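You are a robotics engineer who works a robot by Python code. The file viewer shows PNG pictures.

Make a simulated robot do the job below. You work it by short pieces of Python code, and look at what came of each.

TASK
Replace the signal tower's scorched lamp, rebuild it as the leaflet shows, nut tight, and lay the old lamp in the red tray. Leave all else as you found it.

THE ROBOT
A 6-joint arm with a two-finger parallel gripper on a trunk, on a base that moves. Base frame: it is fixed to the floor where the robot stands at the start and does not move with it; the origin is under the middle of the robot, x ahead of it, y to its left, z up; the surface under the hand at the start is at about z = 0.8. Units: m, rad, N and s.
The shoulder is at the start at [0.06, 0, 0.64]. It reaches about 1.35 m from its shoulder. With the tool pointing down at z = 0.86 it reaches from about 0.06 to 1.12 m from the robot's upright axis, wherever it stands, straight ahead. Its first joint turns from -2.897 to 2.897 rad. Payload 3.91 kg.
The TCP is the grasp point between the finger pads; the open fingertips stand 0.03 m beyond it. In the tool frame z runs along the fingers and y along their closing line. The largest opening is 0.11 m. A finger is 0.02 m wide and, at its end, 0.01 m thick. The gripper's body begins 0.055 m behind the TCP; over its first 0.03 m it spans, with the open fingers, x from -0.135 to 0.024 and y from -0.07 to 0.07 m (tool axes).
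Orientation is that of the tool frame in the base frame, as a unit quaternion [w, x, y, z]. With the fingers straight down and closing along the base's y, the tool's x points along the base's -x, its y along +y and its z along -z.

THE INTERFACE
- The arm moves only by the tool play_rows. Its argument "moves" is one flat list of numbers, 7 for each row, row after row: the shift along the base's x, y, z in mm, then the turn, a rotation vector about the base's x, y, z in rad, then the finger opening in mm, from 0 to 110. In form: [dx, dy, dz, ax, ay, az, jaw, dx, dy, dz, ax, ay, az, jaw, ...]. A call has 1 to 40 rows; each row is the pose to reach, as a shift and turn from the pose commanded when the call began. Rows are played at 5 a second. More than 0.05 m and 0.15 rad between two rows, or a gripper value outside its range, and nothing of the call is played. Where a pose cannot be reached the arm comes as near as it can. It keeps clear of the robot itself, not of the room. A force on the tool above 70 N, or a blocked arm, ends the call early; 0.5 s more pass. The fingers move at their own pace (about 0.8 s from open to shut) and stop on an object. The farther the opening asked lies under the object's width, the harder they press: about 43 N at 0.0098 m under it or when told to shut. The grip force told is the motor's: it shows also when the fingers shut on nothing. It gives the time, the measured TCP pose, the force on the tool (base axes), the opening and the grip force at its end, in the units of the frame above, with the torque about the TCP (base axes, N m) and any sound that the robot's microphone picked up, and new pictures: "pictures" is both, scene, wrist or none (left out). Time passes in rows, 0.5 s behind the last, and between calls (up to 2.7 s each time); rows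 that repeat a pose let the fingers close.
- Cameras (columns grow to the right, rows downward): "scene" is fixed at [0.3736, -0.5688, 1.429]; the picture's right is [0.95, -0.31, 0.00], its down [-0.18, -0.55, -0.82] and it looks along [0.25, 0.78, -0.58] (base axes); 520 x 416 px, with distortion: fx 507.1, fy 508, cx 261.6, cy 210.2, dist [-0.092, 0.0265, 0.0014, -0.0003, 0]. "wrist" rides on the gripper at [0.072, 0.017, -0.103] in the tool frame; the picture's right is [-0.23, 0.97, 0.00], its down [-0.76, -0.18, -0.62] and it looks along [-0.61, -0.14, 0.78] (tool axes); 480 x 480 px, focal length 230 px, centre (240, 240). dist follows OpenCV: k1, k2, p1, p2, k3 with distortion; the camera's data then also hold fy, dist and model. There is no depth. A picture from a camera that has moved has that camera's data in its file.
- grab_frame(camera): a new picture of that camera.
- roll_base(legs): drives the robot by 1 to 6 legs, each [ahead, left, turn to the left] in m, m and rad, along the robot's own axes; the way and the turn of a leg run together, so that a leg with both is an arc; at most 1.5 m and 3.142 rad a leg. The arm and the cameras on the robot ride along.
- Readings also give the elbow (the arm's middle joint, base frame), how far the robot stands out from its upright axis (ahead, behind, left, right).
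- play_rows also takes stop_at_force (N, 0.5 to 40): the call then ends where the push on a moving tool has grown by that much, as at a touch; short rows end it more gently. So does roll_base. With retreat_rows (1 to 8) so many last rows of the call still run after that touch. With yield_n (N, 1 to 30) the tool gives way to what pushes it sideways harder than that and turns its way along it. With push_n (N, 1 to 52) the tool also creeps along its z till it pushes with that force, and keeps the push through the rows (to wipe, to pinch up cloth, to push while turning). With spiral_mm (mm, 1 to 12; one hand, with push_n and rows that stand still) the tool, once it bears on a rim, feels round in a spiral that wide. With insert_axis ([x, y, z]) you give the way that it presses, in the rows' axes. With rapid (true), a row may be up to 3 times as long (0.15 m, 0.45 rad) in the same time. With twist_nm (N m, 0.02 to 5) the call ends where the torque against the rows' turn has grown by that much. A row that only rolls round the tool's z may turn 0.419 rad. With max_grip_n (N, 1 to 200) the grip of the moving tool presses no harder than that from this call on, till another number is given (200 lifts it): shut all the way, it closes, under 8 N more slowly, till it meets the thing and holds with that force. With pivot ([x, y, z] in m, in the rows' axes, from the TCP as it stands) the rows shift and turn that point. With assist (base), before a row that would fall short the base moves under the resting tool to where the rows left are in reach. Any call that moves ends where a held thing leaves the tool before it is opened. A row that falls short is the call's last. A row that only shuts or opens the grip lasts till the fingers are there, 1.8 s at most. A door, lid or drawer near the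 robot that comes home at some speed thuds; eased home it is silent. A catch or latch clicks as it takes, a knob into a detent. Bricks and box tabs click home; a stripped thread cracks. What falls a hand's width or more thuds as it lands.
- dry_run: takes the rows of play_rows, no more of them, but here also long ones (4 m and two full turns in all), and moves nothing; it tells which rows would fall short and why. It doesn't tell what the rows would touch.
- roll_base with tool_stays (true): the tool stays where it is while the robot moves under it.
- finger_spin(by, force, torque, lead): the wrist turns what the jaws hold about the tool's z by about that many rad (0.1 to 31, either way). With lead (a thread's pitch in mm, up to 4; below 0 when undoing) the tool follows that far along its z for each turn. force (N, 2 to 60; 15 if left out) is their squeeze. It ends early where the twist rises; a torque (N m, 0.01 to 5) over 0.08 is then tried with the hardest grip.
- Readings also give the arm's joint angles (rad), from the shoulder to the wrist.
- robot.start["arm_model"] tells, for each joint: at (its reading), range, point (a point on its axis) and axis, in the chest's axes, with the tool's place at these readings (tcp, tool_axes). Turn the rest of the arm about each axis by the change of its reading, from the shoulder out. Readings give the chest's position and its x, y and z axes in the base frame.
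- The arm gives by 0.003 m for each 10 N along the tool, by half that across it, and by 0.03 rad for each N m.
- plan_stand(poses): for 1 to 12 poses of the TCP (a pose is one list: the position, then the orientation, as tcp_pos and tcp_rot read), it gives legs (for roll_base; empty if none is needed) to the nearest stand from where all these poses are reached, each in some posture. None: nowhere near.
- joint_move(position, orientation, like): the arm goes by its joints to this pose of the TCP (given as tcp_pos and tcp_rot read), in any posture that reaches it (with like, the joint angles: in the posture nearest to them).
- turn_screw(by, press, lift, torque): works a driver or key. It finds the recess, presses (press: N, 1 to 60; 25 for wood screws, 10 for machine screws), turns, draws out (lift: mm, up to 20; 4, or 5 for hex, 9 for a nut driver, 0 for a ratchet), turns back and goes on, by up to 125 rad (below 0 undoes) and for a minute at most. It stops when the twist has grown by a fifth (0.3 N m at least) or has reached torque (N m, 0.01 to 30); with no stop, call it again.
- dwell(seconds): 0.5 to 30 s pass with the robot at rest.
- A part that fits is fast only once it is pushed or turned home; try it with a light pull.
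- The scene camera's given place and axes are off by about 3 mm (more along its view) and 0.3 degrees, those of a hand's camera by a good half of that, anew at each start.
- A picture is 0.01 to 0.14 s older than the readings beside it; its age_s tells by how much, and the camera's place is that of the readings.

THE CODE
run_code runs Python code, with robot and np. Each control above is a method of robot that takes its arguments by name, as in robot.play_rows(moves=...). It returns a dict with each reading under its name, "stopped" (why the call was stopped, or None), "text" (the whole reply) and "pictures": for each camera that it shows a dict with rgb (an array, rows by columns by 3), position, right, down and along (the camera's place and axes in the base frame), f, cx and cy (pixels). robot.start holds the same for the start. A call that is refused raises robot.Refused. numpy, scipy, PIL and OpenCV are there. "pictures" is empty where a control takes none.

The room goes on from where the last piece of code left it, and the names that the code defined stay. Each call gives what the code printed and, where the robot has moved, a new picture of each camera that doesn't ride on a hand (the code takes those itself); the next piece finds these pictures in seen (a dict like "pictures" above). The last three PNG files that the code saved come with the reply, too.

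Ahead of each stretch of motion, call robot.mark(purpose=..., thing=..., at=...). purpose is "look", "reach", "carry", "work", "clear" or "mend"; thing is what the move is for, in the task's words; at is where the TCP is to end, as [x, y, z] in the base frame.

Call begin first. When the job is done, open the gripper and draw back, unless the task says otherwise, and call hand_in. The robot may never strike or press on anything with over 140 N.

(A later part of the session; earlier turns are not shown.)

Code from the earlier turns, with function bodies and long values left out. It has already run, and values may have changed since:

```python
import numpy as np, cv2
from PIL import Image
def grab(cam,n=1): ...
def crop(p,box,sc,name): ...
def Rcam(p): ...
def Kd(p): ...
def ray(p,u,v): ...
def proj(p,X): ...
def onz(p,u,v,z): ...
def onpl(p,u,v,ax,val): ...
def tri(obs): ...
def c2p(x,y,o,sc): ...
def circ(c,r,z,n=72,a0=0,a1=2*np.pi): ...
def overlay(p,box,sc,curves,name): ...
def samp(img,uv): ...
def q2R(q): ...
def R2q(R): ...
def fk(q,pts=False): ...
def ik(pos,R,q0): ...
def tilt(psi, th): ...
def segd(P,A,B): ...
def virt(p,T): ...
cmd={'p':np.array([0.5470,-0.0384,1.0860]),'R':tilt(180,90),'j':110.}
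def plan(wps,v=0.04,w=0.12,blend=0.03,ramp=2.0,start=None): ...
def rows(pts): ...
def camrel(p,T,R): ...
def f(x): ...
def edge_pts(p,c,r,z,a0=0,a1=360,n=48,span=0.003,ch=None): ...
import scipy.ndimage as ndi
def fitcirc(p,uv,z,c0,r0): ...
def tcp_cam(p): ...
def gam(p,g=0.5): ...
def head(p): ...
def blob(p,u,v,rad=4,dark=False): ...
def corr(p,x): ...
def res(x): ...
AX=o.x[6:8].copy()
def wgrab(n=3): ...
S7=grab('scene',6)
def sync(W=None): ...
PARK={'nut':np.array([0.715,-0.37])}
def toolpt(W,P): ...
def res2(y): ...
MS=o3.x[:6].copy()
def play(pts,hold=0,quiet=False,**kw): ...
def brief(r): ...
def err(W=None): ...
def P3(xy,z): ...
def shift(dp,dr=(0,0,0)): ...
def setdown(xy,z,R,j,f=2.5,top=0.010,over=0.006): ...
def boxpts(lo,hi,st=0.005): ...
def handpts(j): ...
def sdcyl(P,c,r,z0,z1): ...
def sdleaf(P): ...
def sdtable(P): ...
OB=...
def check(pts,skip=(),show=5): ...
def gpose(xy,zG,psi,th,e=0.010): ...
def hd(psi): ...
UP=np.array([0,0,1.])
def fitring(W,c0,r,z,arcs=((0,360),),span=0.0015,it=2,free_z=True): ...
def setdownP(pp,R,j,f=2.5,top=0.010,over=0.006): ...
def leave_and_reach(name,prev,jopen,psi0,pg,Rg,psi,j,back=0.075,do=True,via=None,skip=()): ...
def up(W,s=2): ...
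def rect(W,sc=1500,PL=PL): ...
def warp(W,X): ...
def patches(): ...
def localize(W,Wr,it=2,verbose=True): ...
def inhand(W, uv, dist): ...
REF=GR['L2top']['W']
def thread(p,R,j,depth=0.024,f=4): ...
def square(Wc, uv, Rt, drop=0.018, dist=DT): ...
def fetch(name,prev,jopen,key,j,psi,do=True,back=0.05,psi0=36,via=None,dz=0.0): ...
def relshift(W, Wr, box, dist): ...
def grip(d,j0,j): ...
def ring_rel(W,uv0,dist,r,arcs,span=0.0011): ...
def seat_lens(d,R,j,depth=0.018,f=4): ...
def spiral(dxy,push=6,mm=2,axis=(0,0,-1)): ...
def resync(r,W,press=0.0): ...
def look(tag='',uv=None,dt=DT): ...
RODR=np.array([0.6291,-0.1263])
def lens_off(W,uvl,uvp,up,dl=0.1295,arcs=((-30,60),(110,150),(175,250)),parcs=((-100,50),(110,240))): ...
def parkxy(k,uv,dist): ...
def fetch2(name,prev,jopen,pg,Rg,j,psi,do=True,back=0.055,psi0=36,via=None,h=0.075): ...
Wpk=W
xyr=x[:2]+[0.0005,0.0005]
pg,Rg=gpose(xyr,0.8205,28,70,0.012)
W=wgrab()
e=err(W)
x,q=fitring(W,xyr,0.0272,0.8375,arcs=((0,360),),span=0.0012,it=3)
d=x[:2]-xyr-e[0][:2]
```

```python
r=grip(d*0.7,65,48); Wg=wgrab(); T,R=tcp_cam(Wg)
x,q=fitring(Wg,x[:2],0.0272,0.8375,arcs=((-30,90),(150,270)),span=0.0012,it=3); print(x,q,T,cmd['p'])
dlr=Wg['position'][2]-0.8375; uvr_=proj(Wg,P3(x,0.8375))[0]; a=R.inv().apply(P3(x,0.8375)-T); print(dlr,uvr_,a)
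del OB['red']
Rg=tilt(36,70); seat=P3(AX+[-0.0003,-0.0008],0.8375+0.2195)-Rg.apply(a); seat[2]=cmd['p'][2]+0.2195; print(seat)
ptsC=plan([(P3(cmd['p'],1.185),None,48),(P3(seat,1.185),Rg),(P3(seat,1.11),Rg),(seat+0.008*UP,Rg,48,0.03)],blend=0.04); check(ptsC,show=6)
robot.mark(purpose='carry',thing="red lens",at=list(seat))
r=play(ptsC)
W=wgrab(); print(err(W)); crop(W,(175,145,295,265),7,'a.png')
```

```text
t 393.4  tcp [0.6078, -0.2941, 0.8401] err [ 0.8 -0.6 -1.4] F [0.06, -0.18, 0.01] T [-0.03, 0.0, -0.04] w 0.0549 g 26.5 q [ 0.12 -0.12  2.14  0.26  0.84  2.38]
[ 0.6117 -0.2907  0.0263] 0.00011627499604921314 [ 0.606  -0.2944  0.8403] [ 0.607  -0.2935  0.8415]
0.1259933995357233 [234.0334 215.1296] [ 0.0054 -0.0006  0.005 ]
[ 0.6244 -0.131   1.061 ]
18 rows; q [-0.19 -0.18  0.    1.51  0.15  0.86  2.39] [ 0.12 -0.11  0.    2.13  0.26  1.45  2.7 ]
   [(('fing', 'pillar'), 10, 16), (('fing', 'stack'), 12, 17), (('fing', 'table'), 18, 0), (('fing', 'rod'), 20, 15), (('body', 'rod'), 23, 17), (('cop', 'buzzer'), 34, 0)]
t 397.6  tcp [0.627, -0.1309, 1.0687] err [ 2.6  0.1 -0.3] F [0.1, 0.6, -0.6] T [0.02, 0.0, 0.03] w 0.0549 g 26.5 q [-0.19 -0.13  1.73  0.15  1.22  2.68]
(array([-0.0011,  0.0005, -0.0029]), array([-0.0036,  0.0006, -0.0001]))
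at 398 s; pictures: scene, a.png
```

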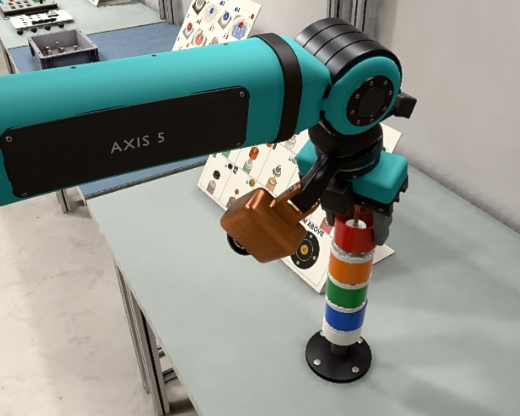

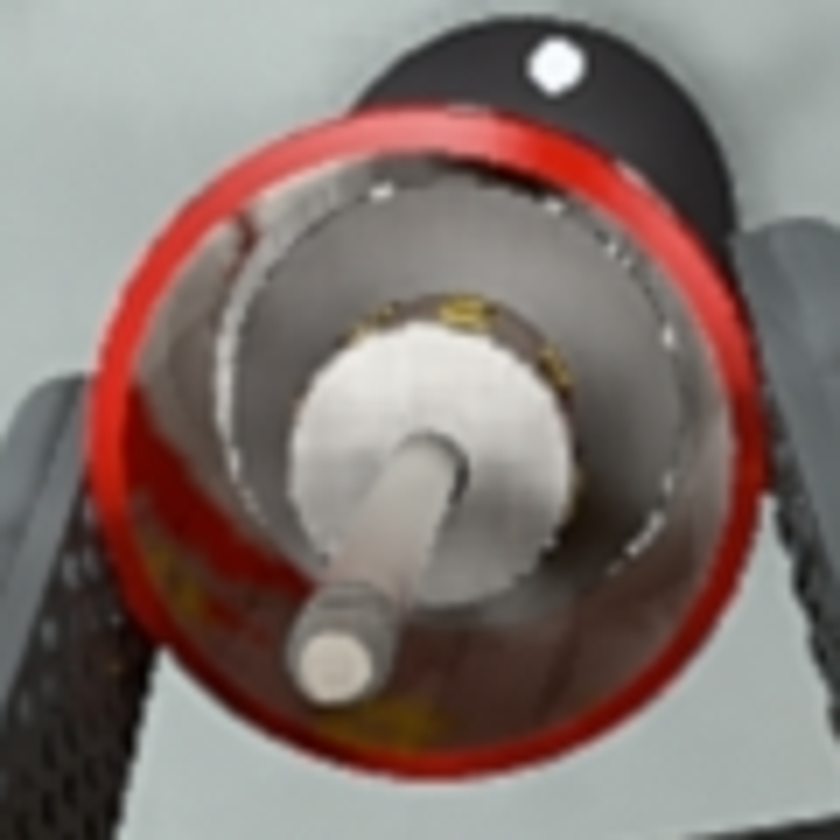

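```python
def chroma(W):
    im=W['rgb'].astype(np.float32); c=np.clip((im.max(2)-im.min(2))/(im.max(2)+15),0,0.45)*500; q=dict(W); q['rgb']=np.repeat(c[...,None],3,2); return q
def outer_fit(W,uv0,dist,r=0.0272,arcs=((0,360),)):
    C=chroma(W)['rgb'][...,0]; z=W['position'][2]-dist; c=inhand(W,uv0,dist)[:2]
    for it in range(3):
        out=[]
        for a0,a1 in arcs:
            for a in np.radians(np.arange(a0,a1,5)):
                rr=np.linspace(r-0.002,r+0.003,51); uv=proj(W,np.c_[c[0]+rr*np.cos(a),c[1]+rr*np.sin(a),np.full(51,z)])
                s=ndi.map_coordinates(C,[uv[:,1],uv[:,0]],order=1); g=-np.gradient(ndi.gaussian_filter1d(s,3)); out.append(uv[g.argmax()])
        x,q=fitcirc(W,np.array(out),z,c,r); c=x[:2]
    return x,q
def red_off(W,uvp,up):
    x,q=outer_fit(W,(236,211),0.126); P,rp,q2=ring_rel(W,uvp,0.126+0.0065+up,0.0123,((-150,140),),0.001)
    d=x[:2]-W['position'][:2]-P; print('lens r',round(x[2],4),'pillar r',round(rp,4),'fit',round(q*1e3,2),round(q2*1e3,2),'lens-lamp mm',(d*1000).round(2),'lens uv',proj(W,P3(x,W['position'][2]-0.126))[0]); return d
d1=red_off(W,c2p(431,470,(175,145),7),0.007)
```

```text
lens r 0.0273 pillar r 0.0125 fit 0.25 0.08 lens-lamp mm [3.49 0.58] lens uv [235.2104 210.5423]
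at 398 s; pictures: none, as the robot has not moved
```

```python
p=cmd['p']+[-0.0029,-0.0003,-0.001]
r=play([(p,Rg,48)]); W=wgrab()
d1=red_off(W,(237.5,206.5),0.006); crop(W,(175,145,295,265),7,'a.png')
```

```text
t 398.1  tcp [0.623, -0.1309, 1.0678] err [ 1.5  0.4 -0.2] F [0.6, 0.3, -0.1] T [0.01, 0.0, 0.03] w 0.0549 g 27.0 q [-0.19 -0.14  1.74  0.15  1.22  2.68]
lens r 0.0272 pillar r 0.0124 fit 0.22 0.09 lens-lamp mm [-0.3   0.31] lens uv [234.9113 210.8896]
at 398 s; pictures: scene, a.png
```

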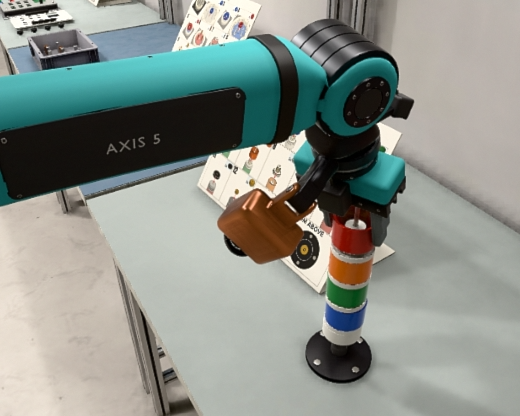

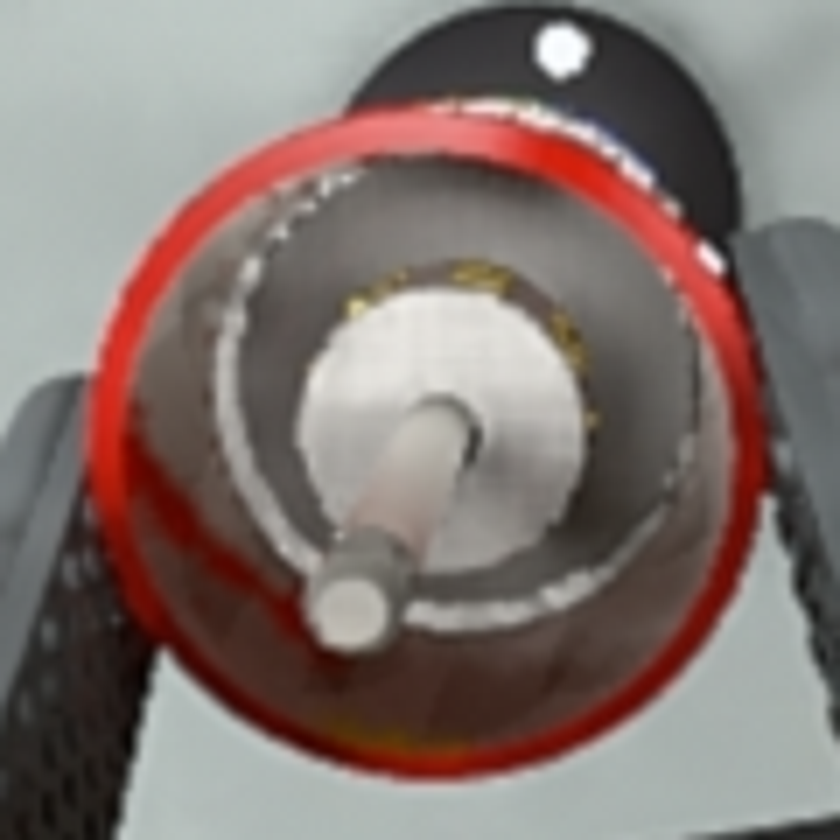

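```python
r=seat_lens(np.array([0.0,0.0]),Rg,48,depth=0.013)
W=wgrab(); print(tcp_cam(W)[0],'expected',0.8403+0.2195,cmd['p'])
d1=red_off(W,(237,208.5),0.0); crop(W,(175,145,295,265),7,'a.png'); Wredseat=W
```

```text
t 399.7 STOP: stopped in row 5: the force on the tool changed by as much as was asked; the commanded pos tcp [0.6242, -0.1299, 1.0611] err [2.7 1.4 0. ] F [-0.2, -0.5, 0.6] T [0.01, -0.03, -0.02] w 0.0549 g 26.3 q [-0.19 -0.14  1.75  0.15  1.21  2.67]
[ 0.6208 -0.1305  1.0598] expected 1.0598 [ 0.6215 -0.1313  1.0611]
lens r 0.0272 pillar r 0.0125 fit 0.23 0.07 lens-lamp mm [-0.55  0.59] lens uv [234.9041 210.9102]
at 400 s; pictures: scene, a.png
```

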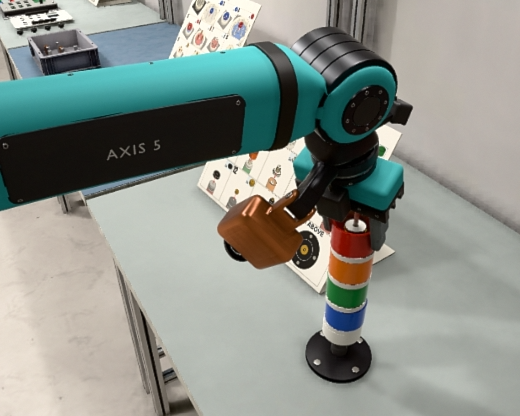

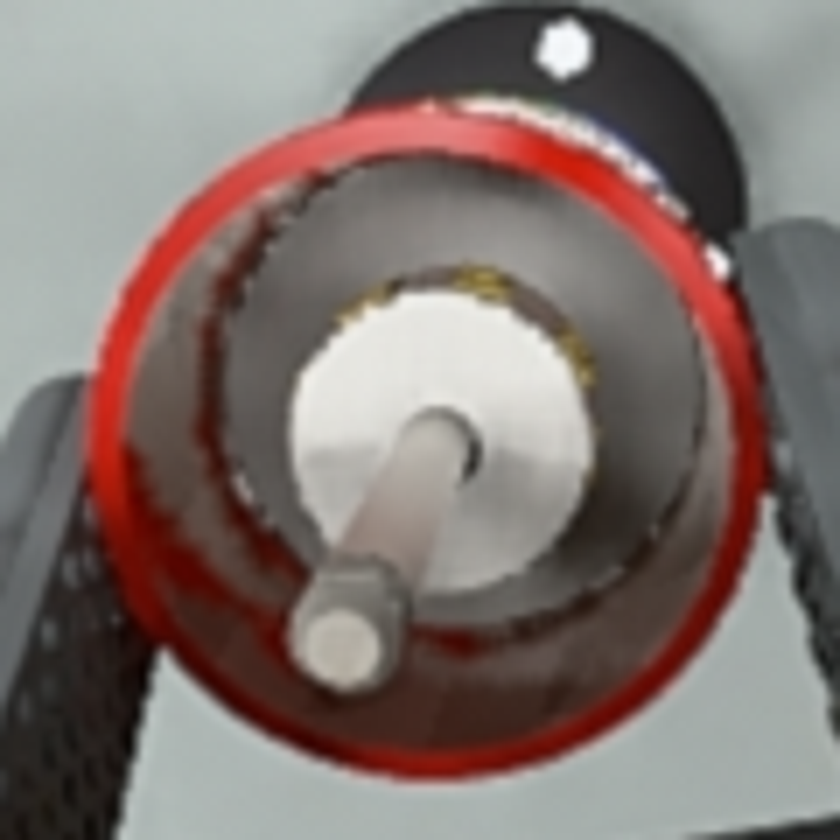

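```python
shift((0,0.0008,-0.0008))
OB['stack']=(AX,0.0275,0.8,1.057); del OB['pillar']
uv=blob(PARK['buzzer']['W'],237.5,220,7,True); xyb=onz(PARK['buzzer']['W'],*uv,0.8285)[:2]; print(uv,xyb)
OB['buzzer']=(xyb,0.0275,0.8,0.829)
pg,Rg=gpose(xyb,0.816,24,60,0.012)
r=fetch2('buzzer','red lens',70,pg,Rg,70,24,back=0.06,via=[(P3((0.545,-0.27),1.03),tilt(30,64),70)])
W=wgrab(); e=err(W); print(e)
uv=blob(W,235,203,9,True); c=onz(W,*uv,0.8285); d=c[:2]-xyb-e[0][:2]; print(uv,d)
overlay(W,(160,130,320,290),6,[circ(c,0.0272,0.8285)],'a.png')
```

```text
(np.float64(237.67283633351275), np.float64(220.90662659708912)) [ 0.5267 -0.386 ]
14 rows; q [-0.19 -0.33  0.    1.77  0.16  0.8   1.97] [ 0.43 -0.15  0.    2.31  0.54  1.23  2.67]
   [(('fing', 'table'), 4, 13), (('fing', 'stack'), 6, 0), (('fing', 'buzzer'), 8, 13), (('body', 'rod'), 21, 0), (('fing', 'rod'), 31, 0), (('fing', 'cap'), 51, 13)]
t 403.6  tcp [0.5166, -0.3929, 0.8379] err [ 0.6 -2.1  1.7] F [0.8, 0.6, 1.2] T [0.01, 0.01, 0.01] w 0.0698 g 0.0 q [ 0.43 -0.27  2.31  0.55  0.81  1.97]
(array([-0.0017, -0.0015,  0.0001]), array([0.0002, 0.0021, 0.0058]))
(np.float64(232.26970841442093), np.float64(202.36160405053266)) [0.0022 0.0021]
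at 404 s; pictures: scene, a.png
```

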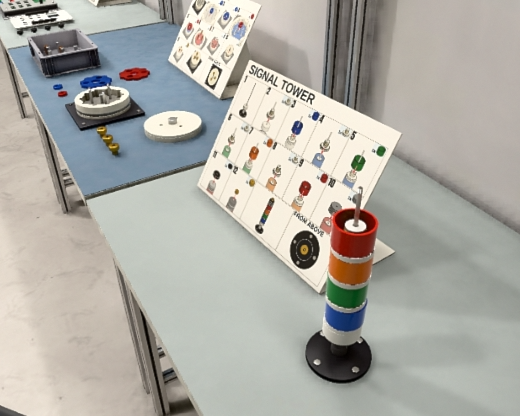

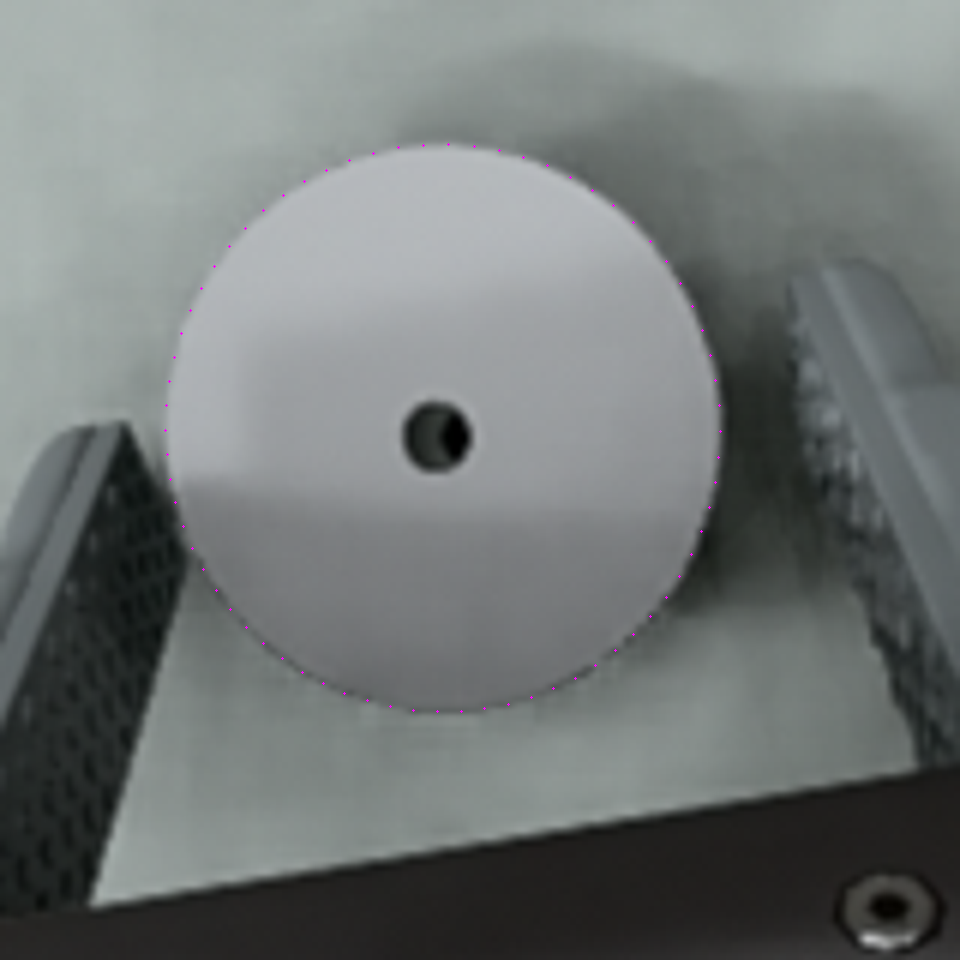

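```python
r=grip(d*0.7,65,48); Wg=wgrab(); T,R=tcp_cam(Wg); uvb=np.array(blob(Wg,235,204,9,True)); dtb=Wg['position'][2]-0.8285; a=R.inv().apply(inhand(Wg,uvb,dtb)-T); print(uvb,dtb,T,cmd['p'],a)
del OB['buzzer']
p=cmd['p'].copy(); zb0=p[2]
Rh=tilt(36,60); ph=P3(RODR+[-0.0002,-0.0012],0)-Rh.apply(a); ph[2]=p[2]+0.304+0.004
ptsC=plan([(P3(p+[0.02,0.04,0],1.17),None,48),(P3(ph,1.17),Rh),(ph,Rh,48,0.02)],blend=0.06); check(ptsC,show=5)
print([(round(np.linalg.norm(q[0][:2]+0.012*hd(36)[:2]-AX),3),round(q[0][2]-0.035,3)) for q in ptsC[-8:]])
robot.mark(purpose='carry',thing="buzzer",at=list(P3(ph,zb0+0.2545)))
r=play(ptsC); d,Wc=look(uv=uvb,dt=dtb); crop(Wc,(205,170,270,235),12,'b.png')
```

```text
t 404.6  tcp [0.5184, -0.3907, 0.8364] err [ 0.9 -1.4  0.2] F [0.15, -0.35, 0.31] T [0.02, 0.04, -0.05] w 0.0553 g 26.4 q [ 0.42 -0.26  2.31  0.54  0.81  1.98]
[234.3504 202.6862] 0.1352553860457737 [ 0.5171 -0.3901  0.8369] [ 0.5175 -0.3893  0.8362] [0.008  0.0001 0.0144]
17 rows; q [-0.16 -0.33  0.    1.63  0.25  0.82  2.  ] [ 0.41 -0.18  0.    2.3   0.53  1.3   2.64]
   [(('fing', 'table'), 14, 0), (('fing', 'rod'), 23, 16), (('fing', 'cap'), 50, 0), (('fing', 'stack'), 56, 16), (('cop', 'table'), 71, 0)]
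[(np.float64(0.195), np.float64(1.132)), (np.float64(0.156), np.float64(1.135)), (np.float64(0.117), np.float64(1.135)), (np.float64(0.077), np.float64(1.135)), (np.float64(0.038), np.float64(1.135)), (np.float64(0.005), np.float64(1.129)), (np.float64(0.004), np.float64(1.114)), (np.float64(0.004), np.float64(1.109))]
t 408.8  tcp [0.6192, -0.1368, 1.1449] err [ 1.8 -1.1  0.7] F [0.9, -0.5, 0.1] T [-0.04, -0.01, 0.01] w 0.0553 g 25.9 q [-0.15 -0.18  1.67  0.25  1.19  2.63]
 lamp-rod mm [-1.   -2.58] tcp [ 0.6166 -0.1371  1.1433] err [-0.0008 -0.0014 -0.0009] [0.0014 0.0015 0.0019] [234.35 202.69]
at 409 s; pictures: scene, b.png
```

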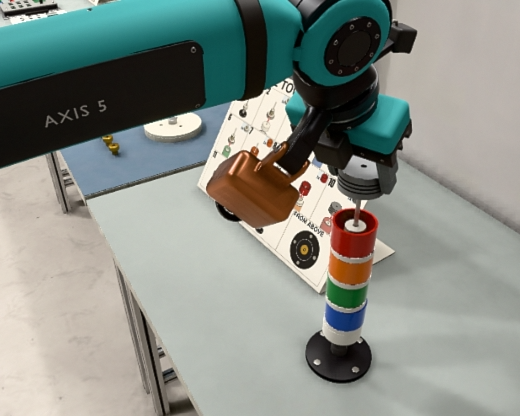

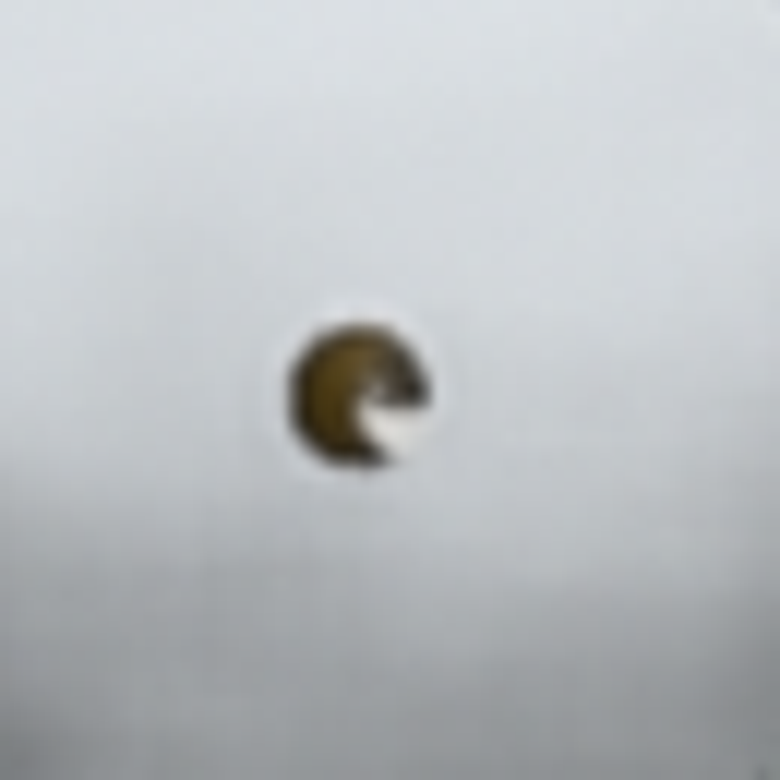

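```python
p=cmd['p']+[0.0010,0.0019,-0.002]
r=play([(p,Rh,48)]); d,Wc=look(uv=uvb,dt=dtb); crop(Wc,(205,170,270,235),12,'b.png')
```

```text
t 409.5  tcp [0.6187, -0.1358, 1.1432] err [ 0.3 -2.   1. ] F [-0.3, -0.5, -0.4] T [0.01, 0.0, 0.0] w 0.0553 g 26.4 q [-0.15 -0.18  1.67  0.25  1.19  2.63]
 lamp-rod mm [-0.45 -1.12] tcp [ 0.6172 -0.1357  1.1419] err [-0.0012 -0.0019 -0.0003] [0.0012 0.0017 0.0017] [234.35 202.69]
at 410 s; pictures: scene, b.png
```

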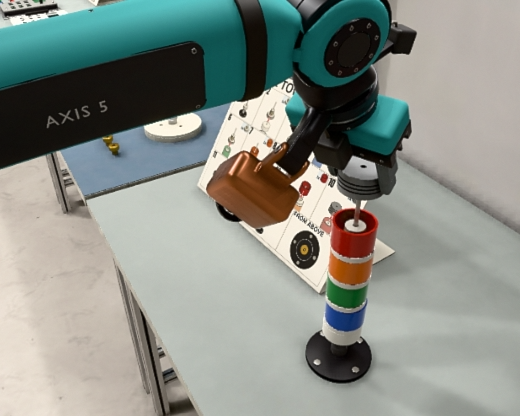

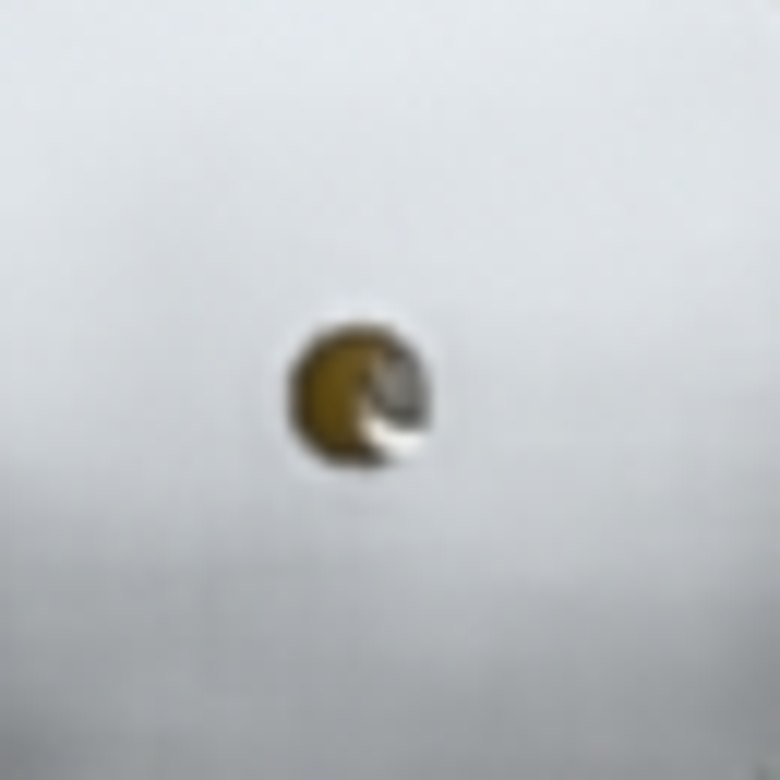

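```python
robot.mark(purpose='work',thing="buzzer",at=list(P3(cmd['p'],1.12)))
p=cmd['p']+[0.0008,0.0011,0]
r=play([(p-0.0015*UP,Rh,48)]+[(p-dz*UP,Rh,48) for dz in np.arange(0.004,0.0201,0.004)],stop_at_force=4)
if r['stopped']:
    d,Wc=look(uv=uvb,dt=dtb); crop(Wc,(205,170,270,235),12,'b.png')
else:
    seat=P3(p,zb0+0.2545); robot.mark(purpose='carry',thing="buzzer",at=list(seat))
    r=play(plan([(seat+0.009*UP,Rh,48,0.02)]))
    r=setdownP(seat,Rh,48,f=5,top=0.009,over=0.007)
    W=wgrab(); print(tcp_cam(W)[0],'expected z',0.8369+0.2545,err(W)); crop(W,(175,145,295,265),7,'a.png')
```

```text
t 411.1 STOP: stopped in row 6: the force on the tool changed by as much as was asked; the commanded pos tcp [0.6196, -0.1342, 1.1346] err [ 0.4 -1.5  0. ] F [0.3, -1.8, 2.2] T [-0.04, 0.02, 0.02] w 0.0553 g 25.9 q [-0.16 -0.18  1.69  0.25  1.18  2.63]
 lamp-rod mm [0.65 0.66] tcp [ 0.6183 -0.1339  1.1336] err [-0.0009 -0.0012 -0.001 ] [0.0003 0.002  0.0014] [234.35 202.69]
at 411 s; pictures: scene, b.png
```

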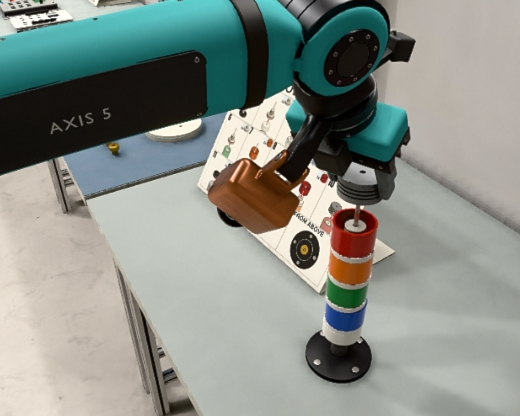

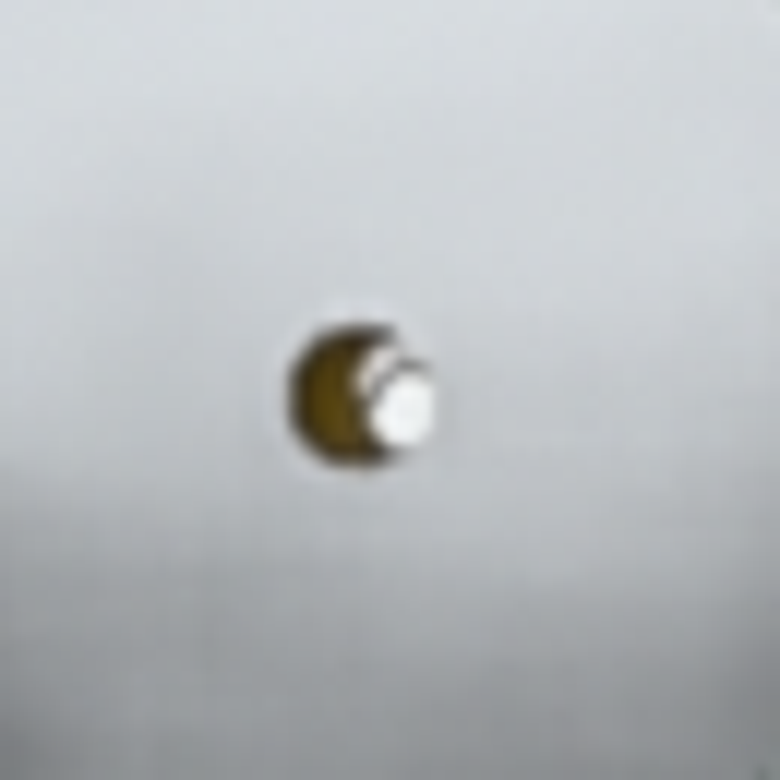

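```python
robot.mark(purpose='work',thing="buzzer",at=list(P3(cmd['p'],zb0+0.2545)))
r=spiral([-0.0003,-0.0004],push=8); print(r['stopped'])
W=wgrab(); print(tcp_cam(W)[0],'expected z',0.8369+0.2545,err(W)); crop(W,(175,145,295,265),7,'a.png')
```

```text
t 416.9 STOP: stopped in row 2: it sank and bears again, or is held from two sides; the commanded pose i tcp [0.6197, -0.1345, 1.0937] err [  0.8  -1.4 -40.9] F [-0.11, 0.03, 2.15] T [-0.01, -0.01, 0.02] w 0.0553 g 26.4 q [-0.15 -0.19  1.77  0.27  1.1   2.59]
    the tool went since the first touch: [-0.0003, -0.0011, -0.0414]
stopped in row 2: it sank and bears again, or is held from two sides; the commanded pose is now the measured one
[ 0.6189 -0.134   1.0918] expected z 1.0914 (array([ 0.    , -0.0009, -0.0428]), array([0.0053, 0.0003, 0.0081]))
at 417 s; pictures: scene, a.png
```

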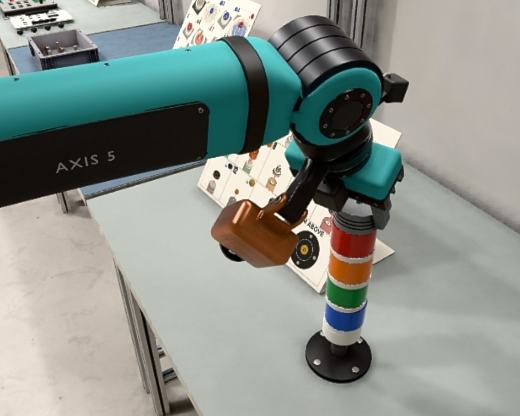

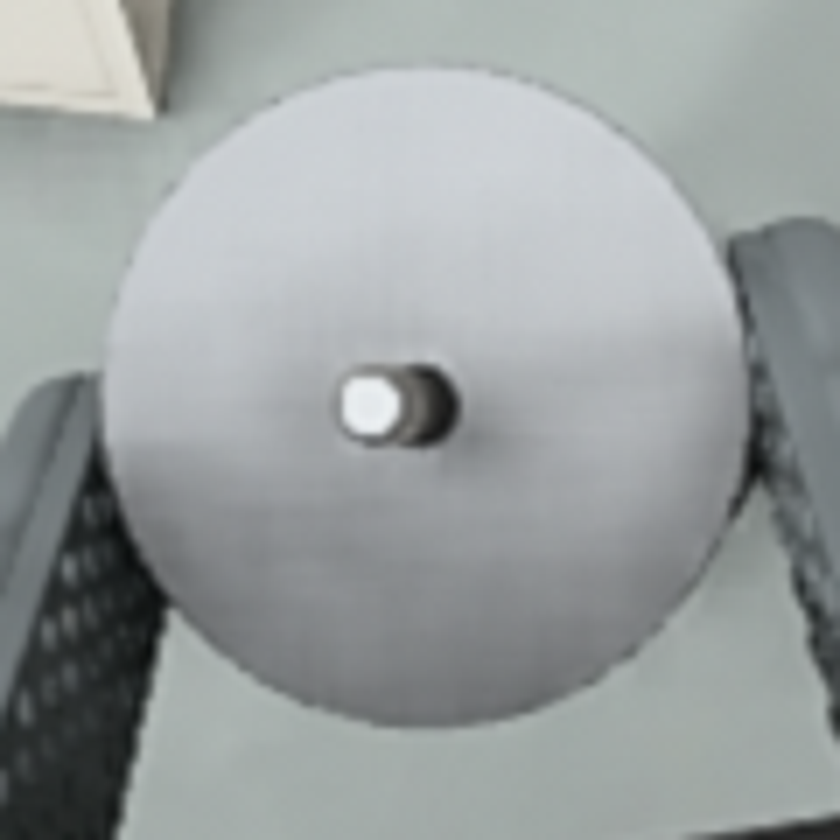

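```python
resync(r,W,0.0003)
OB['stack']=(AX,0.0275,0.8,1.084)
x,q=fitring(PARK['cap']['W'],PARK['cap']['tcp'][0],0.0272,0.812,arcs=((70,160),(250,340)),span=0.001); print(x,q)
uv=blob(Wpk,446,87,8,True); print(onz(Wpk,*uv,0.8125)); xyc=np.array([0.6248,-0.3845])
OB['cap']=(xyc,0.0275,0.8,0.813)
pg,Rg=gpose(xyc,0.8115,25,72,0.011)
r=fetch2('cap','buzzer',70,pg,Rg,70,25,back=0.06,via=[(P3((0.585,-0.28),1.06),tilt(30,66),70)])
W=wgrab(); e=err(W); print(e)
x,q=fitring(W,xyc,0.0272,0.8125,arcs=((0,360),),span=0.0015,it=3); print(x,q); d=x[:2]-xyc-e[0][:2]; print(d)
overlay(dict(W,rgb=gam(W,0.7)),(160,130,320,290),6,[circ(x[:2],x[2],0.8125)],'a.png')
```

```text
[ 0.6249 -0.3848  0.0275] 0.00012400180035222752
[ 0.6226 -0.3832  0.8125]
14 rows; q [-0.15 -0.27  0.    1.78  0.25  0.88  2.28] [ 0.29 -0.06  0.    2.1   0.29  1.18  2.59]
   [(('fing', 'table'), 3, 13), (('fing', 'stack'), 7, 0), (('fing', 'cap'), 8, 13), (('fing', 'rod'), 32, 0), (('cop', 'table'), 50, 13), (('body', 'rod'), 56, 0)]
t 420.7  tcp [0.6183, -0.3868, 0.8372] err [0.6 1.  1.8] F [0.8, 1.3, -0.4] T [0.02, 0.0, 0.01] w 0.0698 g 0.1 q [ 0.28 -0.07  2.1   0.27  0.89  2.27]
(array([-0.0038, -0.0003, -0.0004]), array([0.0051, 0.0027, 0.0027]))
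[ 0.624  -0.386   0.0273] 0.00010533127694243444
[ 0.003  -0.0012]
at 421 s; pictures: scene, a.png
```

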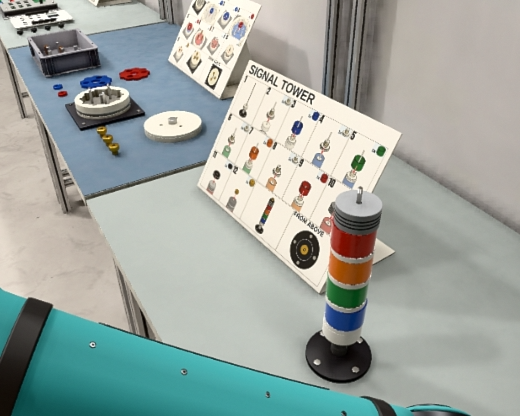

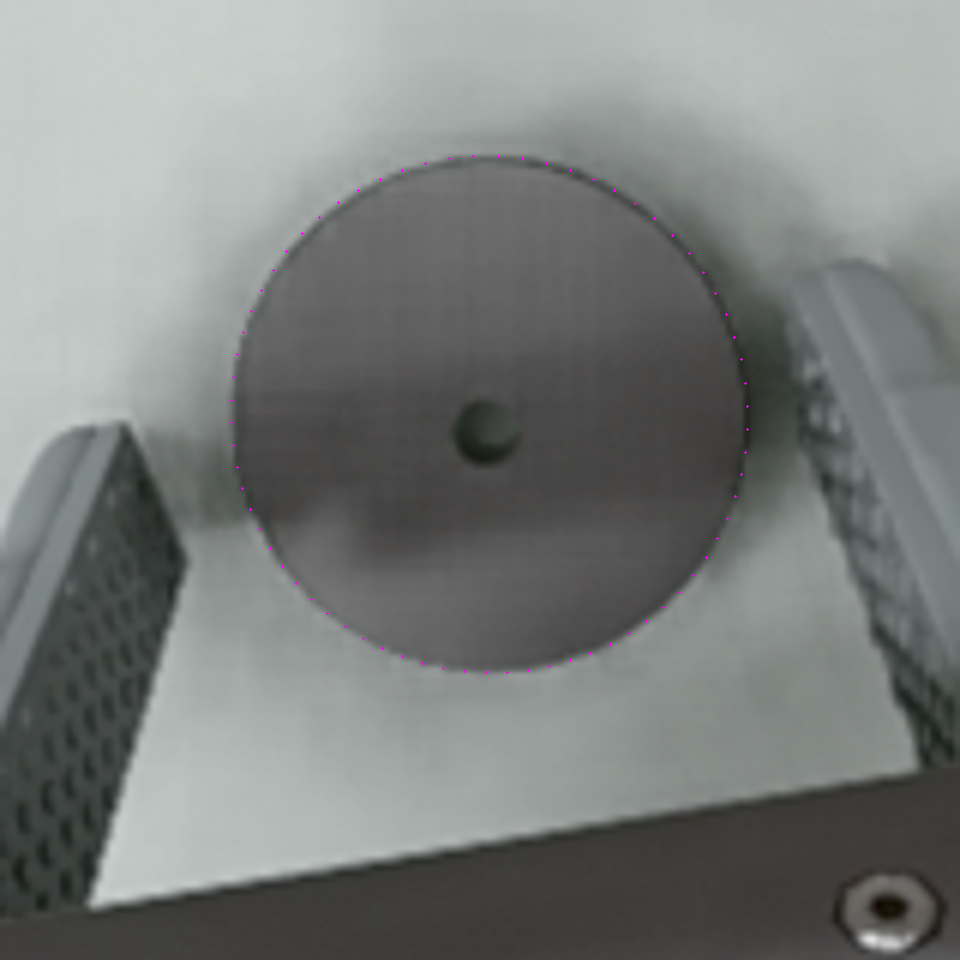

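```python
r=grip(d*0.8,65,48); Wg=wgrab(); T,R=tcp_cam(Wg)
x,q=fitring(Wg,x[:2],0.0272,0.8125,arcs=((-30,85),(150,260)),span=0.0015,it=3); print(x,q)
dtc=Wg['position'][2]-0.8125; uvc=proj(Wg,P3(x,0.8125))[0]; a=R.inv().apply(P3(x,0.8125)-T); print(uvc,dtc,T,cmd['p'],a)
overlay(dict(Wg,rgb=gam(Wg,0.7)),(160,130,320,290),6,[circ(x[:2],x[2],0.8125),circ(x[:2],0.0035,0.8125,16)],'a.png')
del OB['cap']
p=cmd['p'].copy(); zc0=p[2]
Rh=tilt(36,72); ph=P3(RODR+[0.001,0.0],0)-Rh.apply(a); ph[2]=p[2]+0.304+0.004
ptsC=plan([(P3(p+[0.0,0.04,0],1.17),None,48),(P3(ph,1.17),Rh),(ph,Rh,48,0.02)],blend=0.06); check(ptsC,show=5)
print([(round(np.linalg.norm(q[0][:2]+0.007*hd(36)[:2]-AX),3),round(q[0][2]-0.034,3)) for q in ptsC[-8:]])
robot.mark(purpose='carry',thing="cap",at=list(P3(ph,zc0+0.282)))
if r['gripper_width']>0.052:
    r=play(ptsC); d,Wc=look(uv=uvc,dt=dtc); localize(Wc,REF); crop(gam(Wc,0.7),(160,130,320,290),6,'b.png')
```

```text
t 421.7  tcp [0.62, -0.3891, 0.8365] err [-0.2 -0.3  1.1] F [0.08, 0.1, 0.88] T [-0.05, -0.01, 0.0] w 0.0539 g 25.2 q [ 0.29 -0.06  2.09  0.27  0.89  2.27]
[ 0.6264 -0.3861  0.0272] 6.713991426201757e-05
[237.3132 202.5537] 0.14395037076402728 [ 0.6173 -0.3899  0.8344] [ 0.6202 -0.3888  0.8354] [0.0026 0.0005 0.0239]
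17 rows; q [-0.2  -0.13  0.    1.53  0.13  0.9   2.29] [ 0.28 -0.06  0.    2.08  0.26  1.46  2.71]
   [(('fing', 'table'), 12, 0), (('fing', 'rod'), 23, 16), (('fing', 'stack'), 28, 16), (('cop', 'table'), 59, 0), (('fing', 'nut'), 60, 0)]
[(np.float64(0.188), np.float64(1.132)), (np.float64(0.149), np.float64(1.136)), (np.float64(0.111), np.float64(1.136)), (np.float64(0.072), np.float64(1.136)), (np.float64(0.033), np.float64(1.136)), (np.float64(0.004), np.float64(1.129)), (np.float64(0.003), np.float64(1.114)), (np.float64(0.003), np.float64(1.109))]
t 425.7  tcp [0.6231, -0.1308, 1.1449] err [1.3 0.9 1.5] F [-0.4, 0.4, -0.7] T [0.0, -0.02, 0.0] w 0.0539 g 25.2 q [-0.2  -0.11  1.57  0.13  1.4   2.71]
 lamp-rod mm [-0.07  1.12] tcp [ 0.6208 -0.1305  1.1446] err [-0.0011  0.0012  0.0012] [-0.0029  0.0008 -0.0001] [237.31 202.55]
localize n 33 rms px 0.073 corr [ 0.      0.0001  0.     -0.0001 -0.     -0.    ]
at 426 s; pictures: scene, a.png, b.png
```

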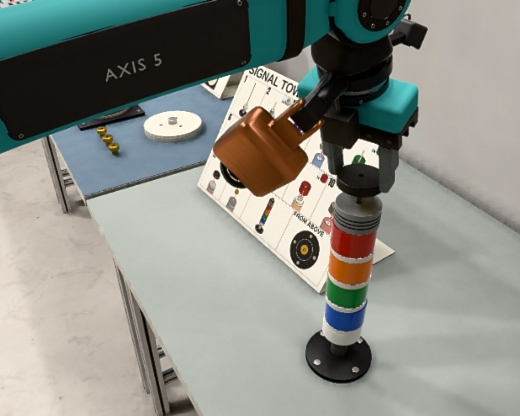

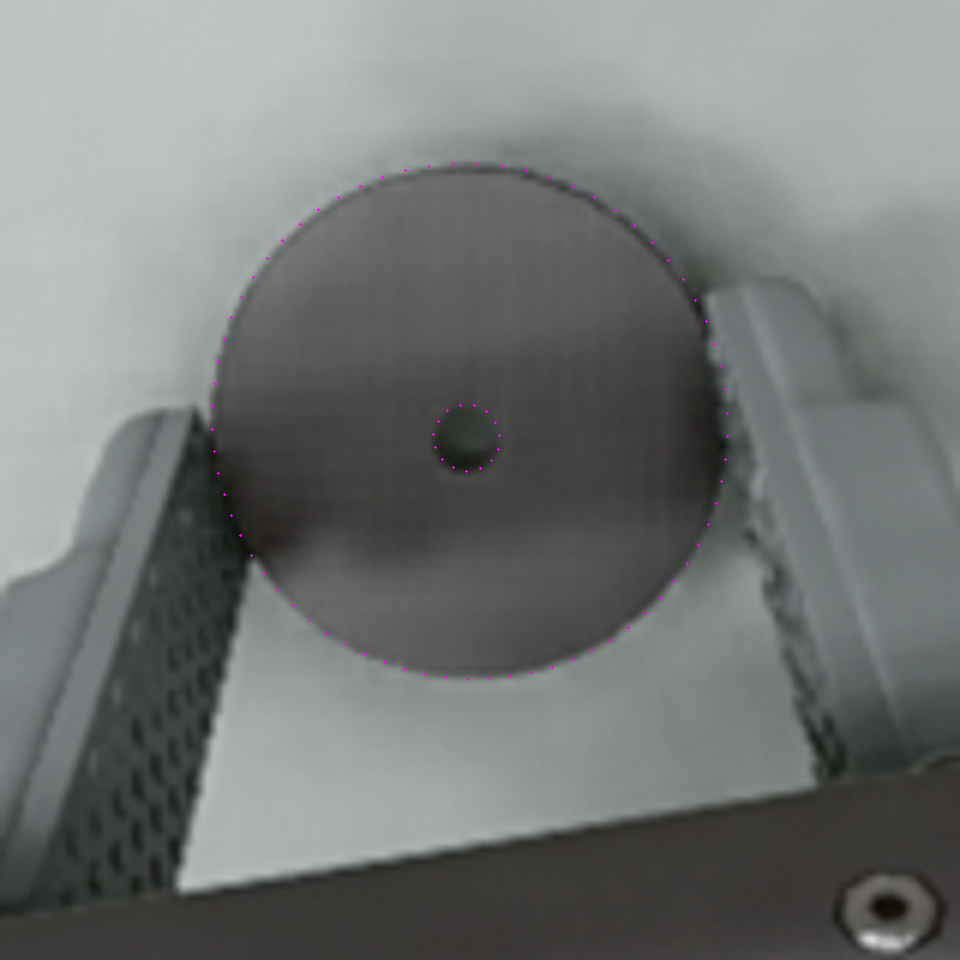

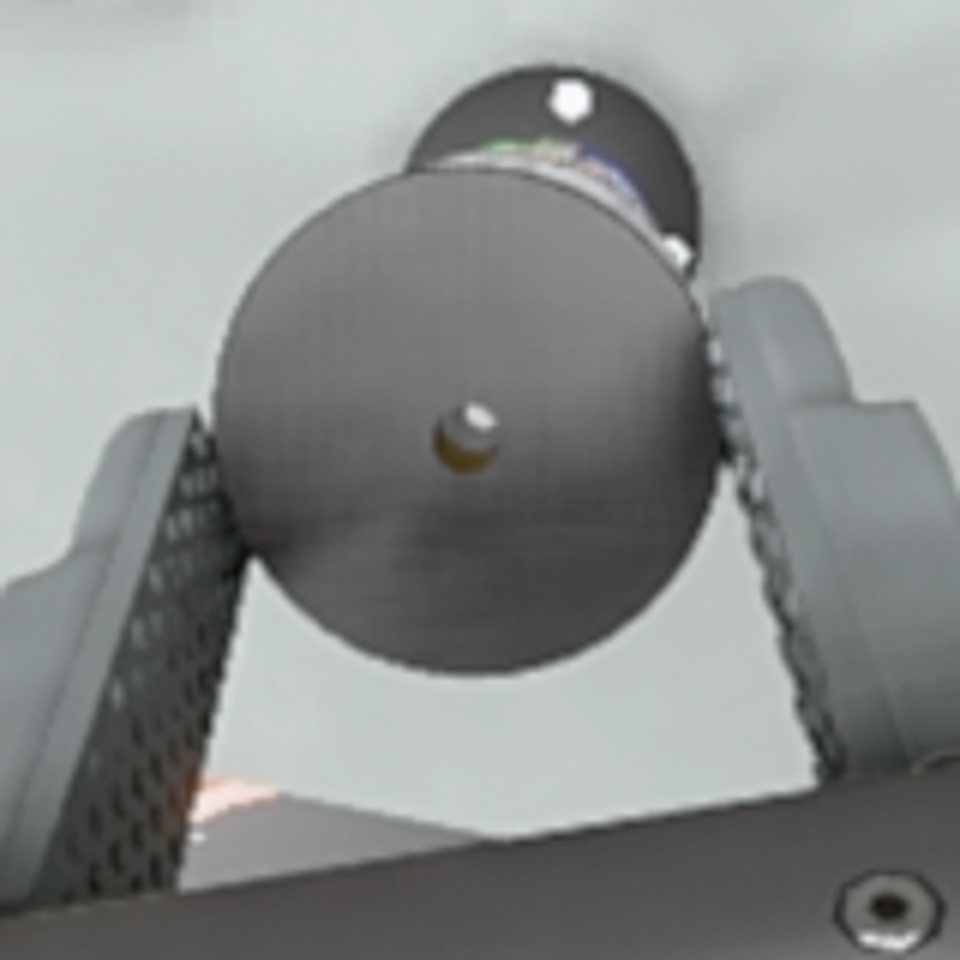

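```python
print('tip',onz(Wc,*c2p(484,410,(160,130),6),1.1045),'cap',inhand(Wc,uvc,dtc))
p=cmd['p']+[0.0002,-0.0006,-0.004]
r=play([(p,Rh,48)]); d,Wc=look(uv=uvc,dt=dtc)
overlay(dict(Wc,rgb=gam(Wc,0.7)),(222,187,252,217),28,[circ(RODR,0.0019,1.1045,24),circ(inhand(Wc,uvc,dtc),0.0035,inhand(Wc,uvc,dtc)[2],36)],'b.png')
```

```text
tip [ 0.629  -0.1259  1.1045] cap [ 0.629  -0.1252  1.1227]
t 426.4  tcp [0.6236, -0.1319, 1.1416] err [1.6 0.4 2.2] F [0.4, 0.7, -0.6] T [0.04, 0.0, 0.01] w 0.0539 g 24.7 q [-0.19 -0.11  1.58  0.13  1.39  2.7 ]
 lamp-rod mm [ 0.59 -0.27] tcp [ 0.6215 -0.1319  1.1406] err [-0.0006  0.0004  0.0012] [-0.0033  0.0015 -0.0001] [237.31 202.55]
at 426 s; pictures: scene, b.png
```

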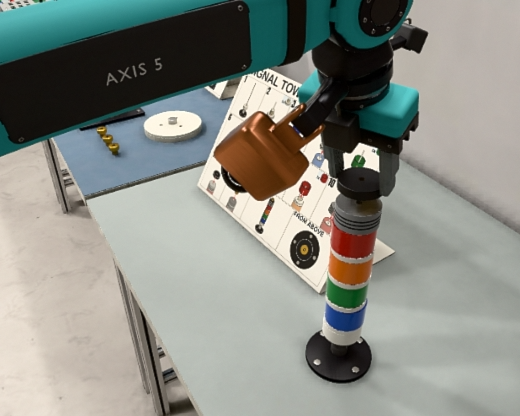

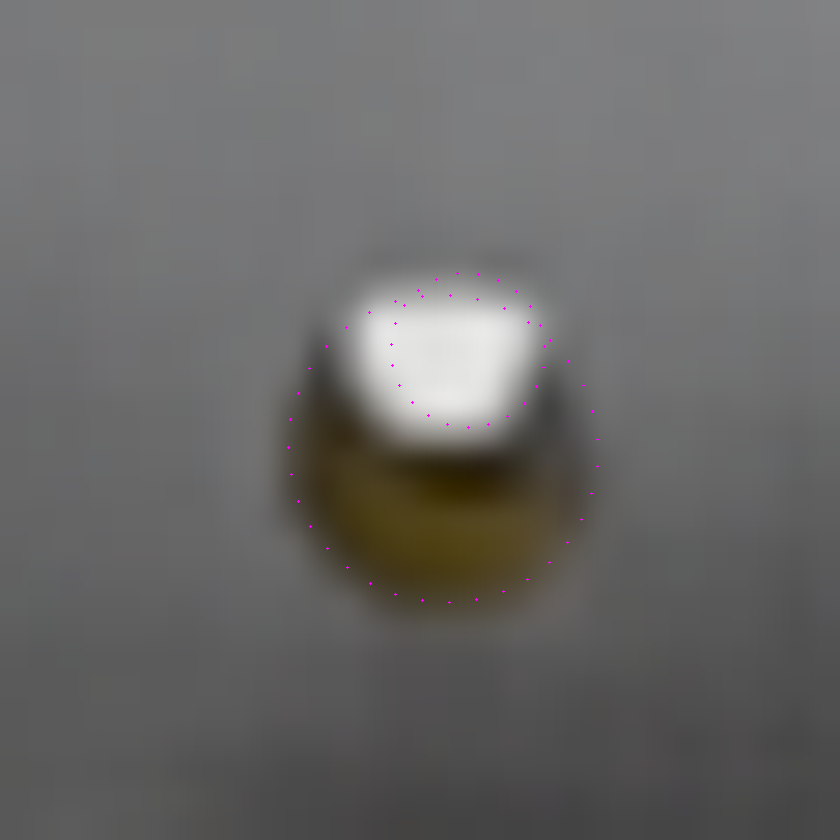

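```python
robot.mark(purpose='work',thing="cap",at=list(P3(cmd['p'],zc0+0.282)))
p=cmd['p']+[-0.0005,0.0003,0]
r=play([(p-0.0015*UP,Rh,48)]+[(p-dz*UP,Rh,48) for dz in np.arange(0.004,0.0321,0.004)],stop_at_force=4)
d,Wc=look(uv=uvc,dt=dtc); print('expected z',0.8344+0.282)
overlay(dict(Wc,rgb=gam(Wc,0.7)),(222,187,252,217),28,[circ(RODR,0.0019,1.1045,24),circ(inhand(Wc,uvc,dtc),0.0035,inhand(Wc,uvc,dtc)[2],36)],'b.png')
```

```text
t 427.9 STOP: stopped in row 5: the force on the tool changed by as much as was asked; the commanded pos tcp [0.6219, -0.1309, 1.1338] err [0.4 1.1 0. ] F [0.8, 1.2, 1.7] T [0.04, -0.04, -0.03] w 0.0539 g 25.6 q [-0.2  -0.12  1.6   0.13  1.37  2.7 ]
 lamp-rod mm [-0.27  0.4 ] tcp [ 0.6205 -0.1313  1.1336] err [-0.001   0.0007 -0.0002] [-0.0014 -0.0026 -0.0005] [237.31 202.55]
expected z 1.1164
at 428 s; pictures: scene, b.png
```

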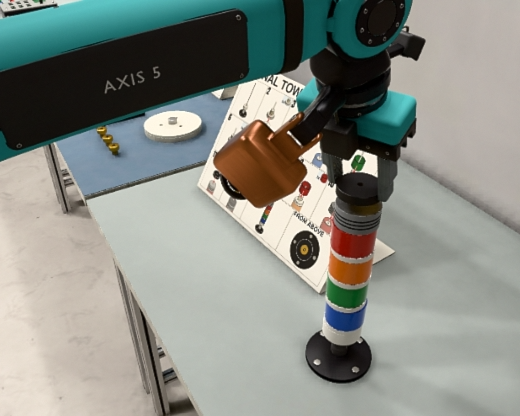

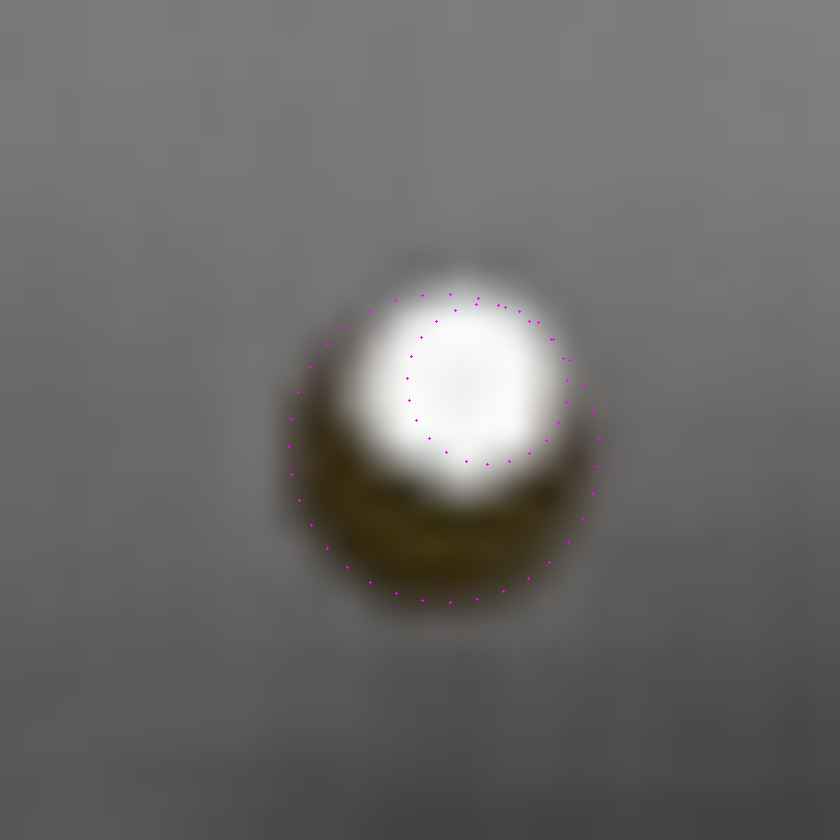

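```python
r=spiral([0.0003,0.0002],push=8); print(r['stopped'])
W=wgrab(); print(tcp_cam(W)[0],'expected z',0.8344+0.282,err(W)); crop(gam(W,0.7),(175,145,295,265),7,'a.png'); Wcapseat=W
S=corr(grab('scene',6),MS)
Image.fromarray(np.hstack([np.array(crop(gam(w_,0.7),(325,165,395,250),10,'b.png')) for w_ in (S7,S)])).save('b.png')
```

```text
t 432.3 STOP: stopped in row 2: it sank and bears again, or is held from two sides; the commanded pose i tcp [0.6223, -0.1317, 1.1217] err [  0.5   0.1 -12.1] F [1.06, 0.86, 5.08] T [0.06, 0.04, -0.02] w 0.0539 g 25.0 q [-0.19 -0.12  1.62  0.14  1.35  2.7 ]
    the tool went since the first touch: [0.0008, -0.0005, -0.0137]
stopped in row 2: it sank and bears again, or is held from two sides; the commanded pose is now the measured one
[ 0.6199 -0.1312  1.1187] expected z 1.1164 (array([-0.0019,  0.0006, -0.0151]), array([ 0.0002, -0.0024,  0.0002]))
at 432 s; pictures: scene, a.png, b.png
```

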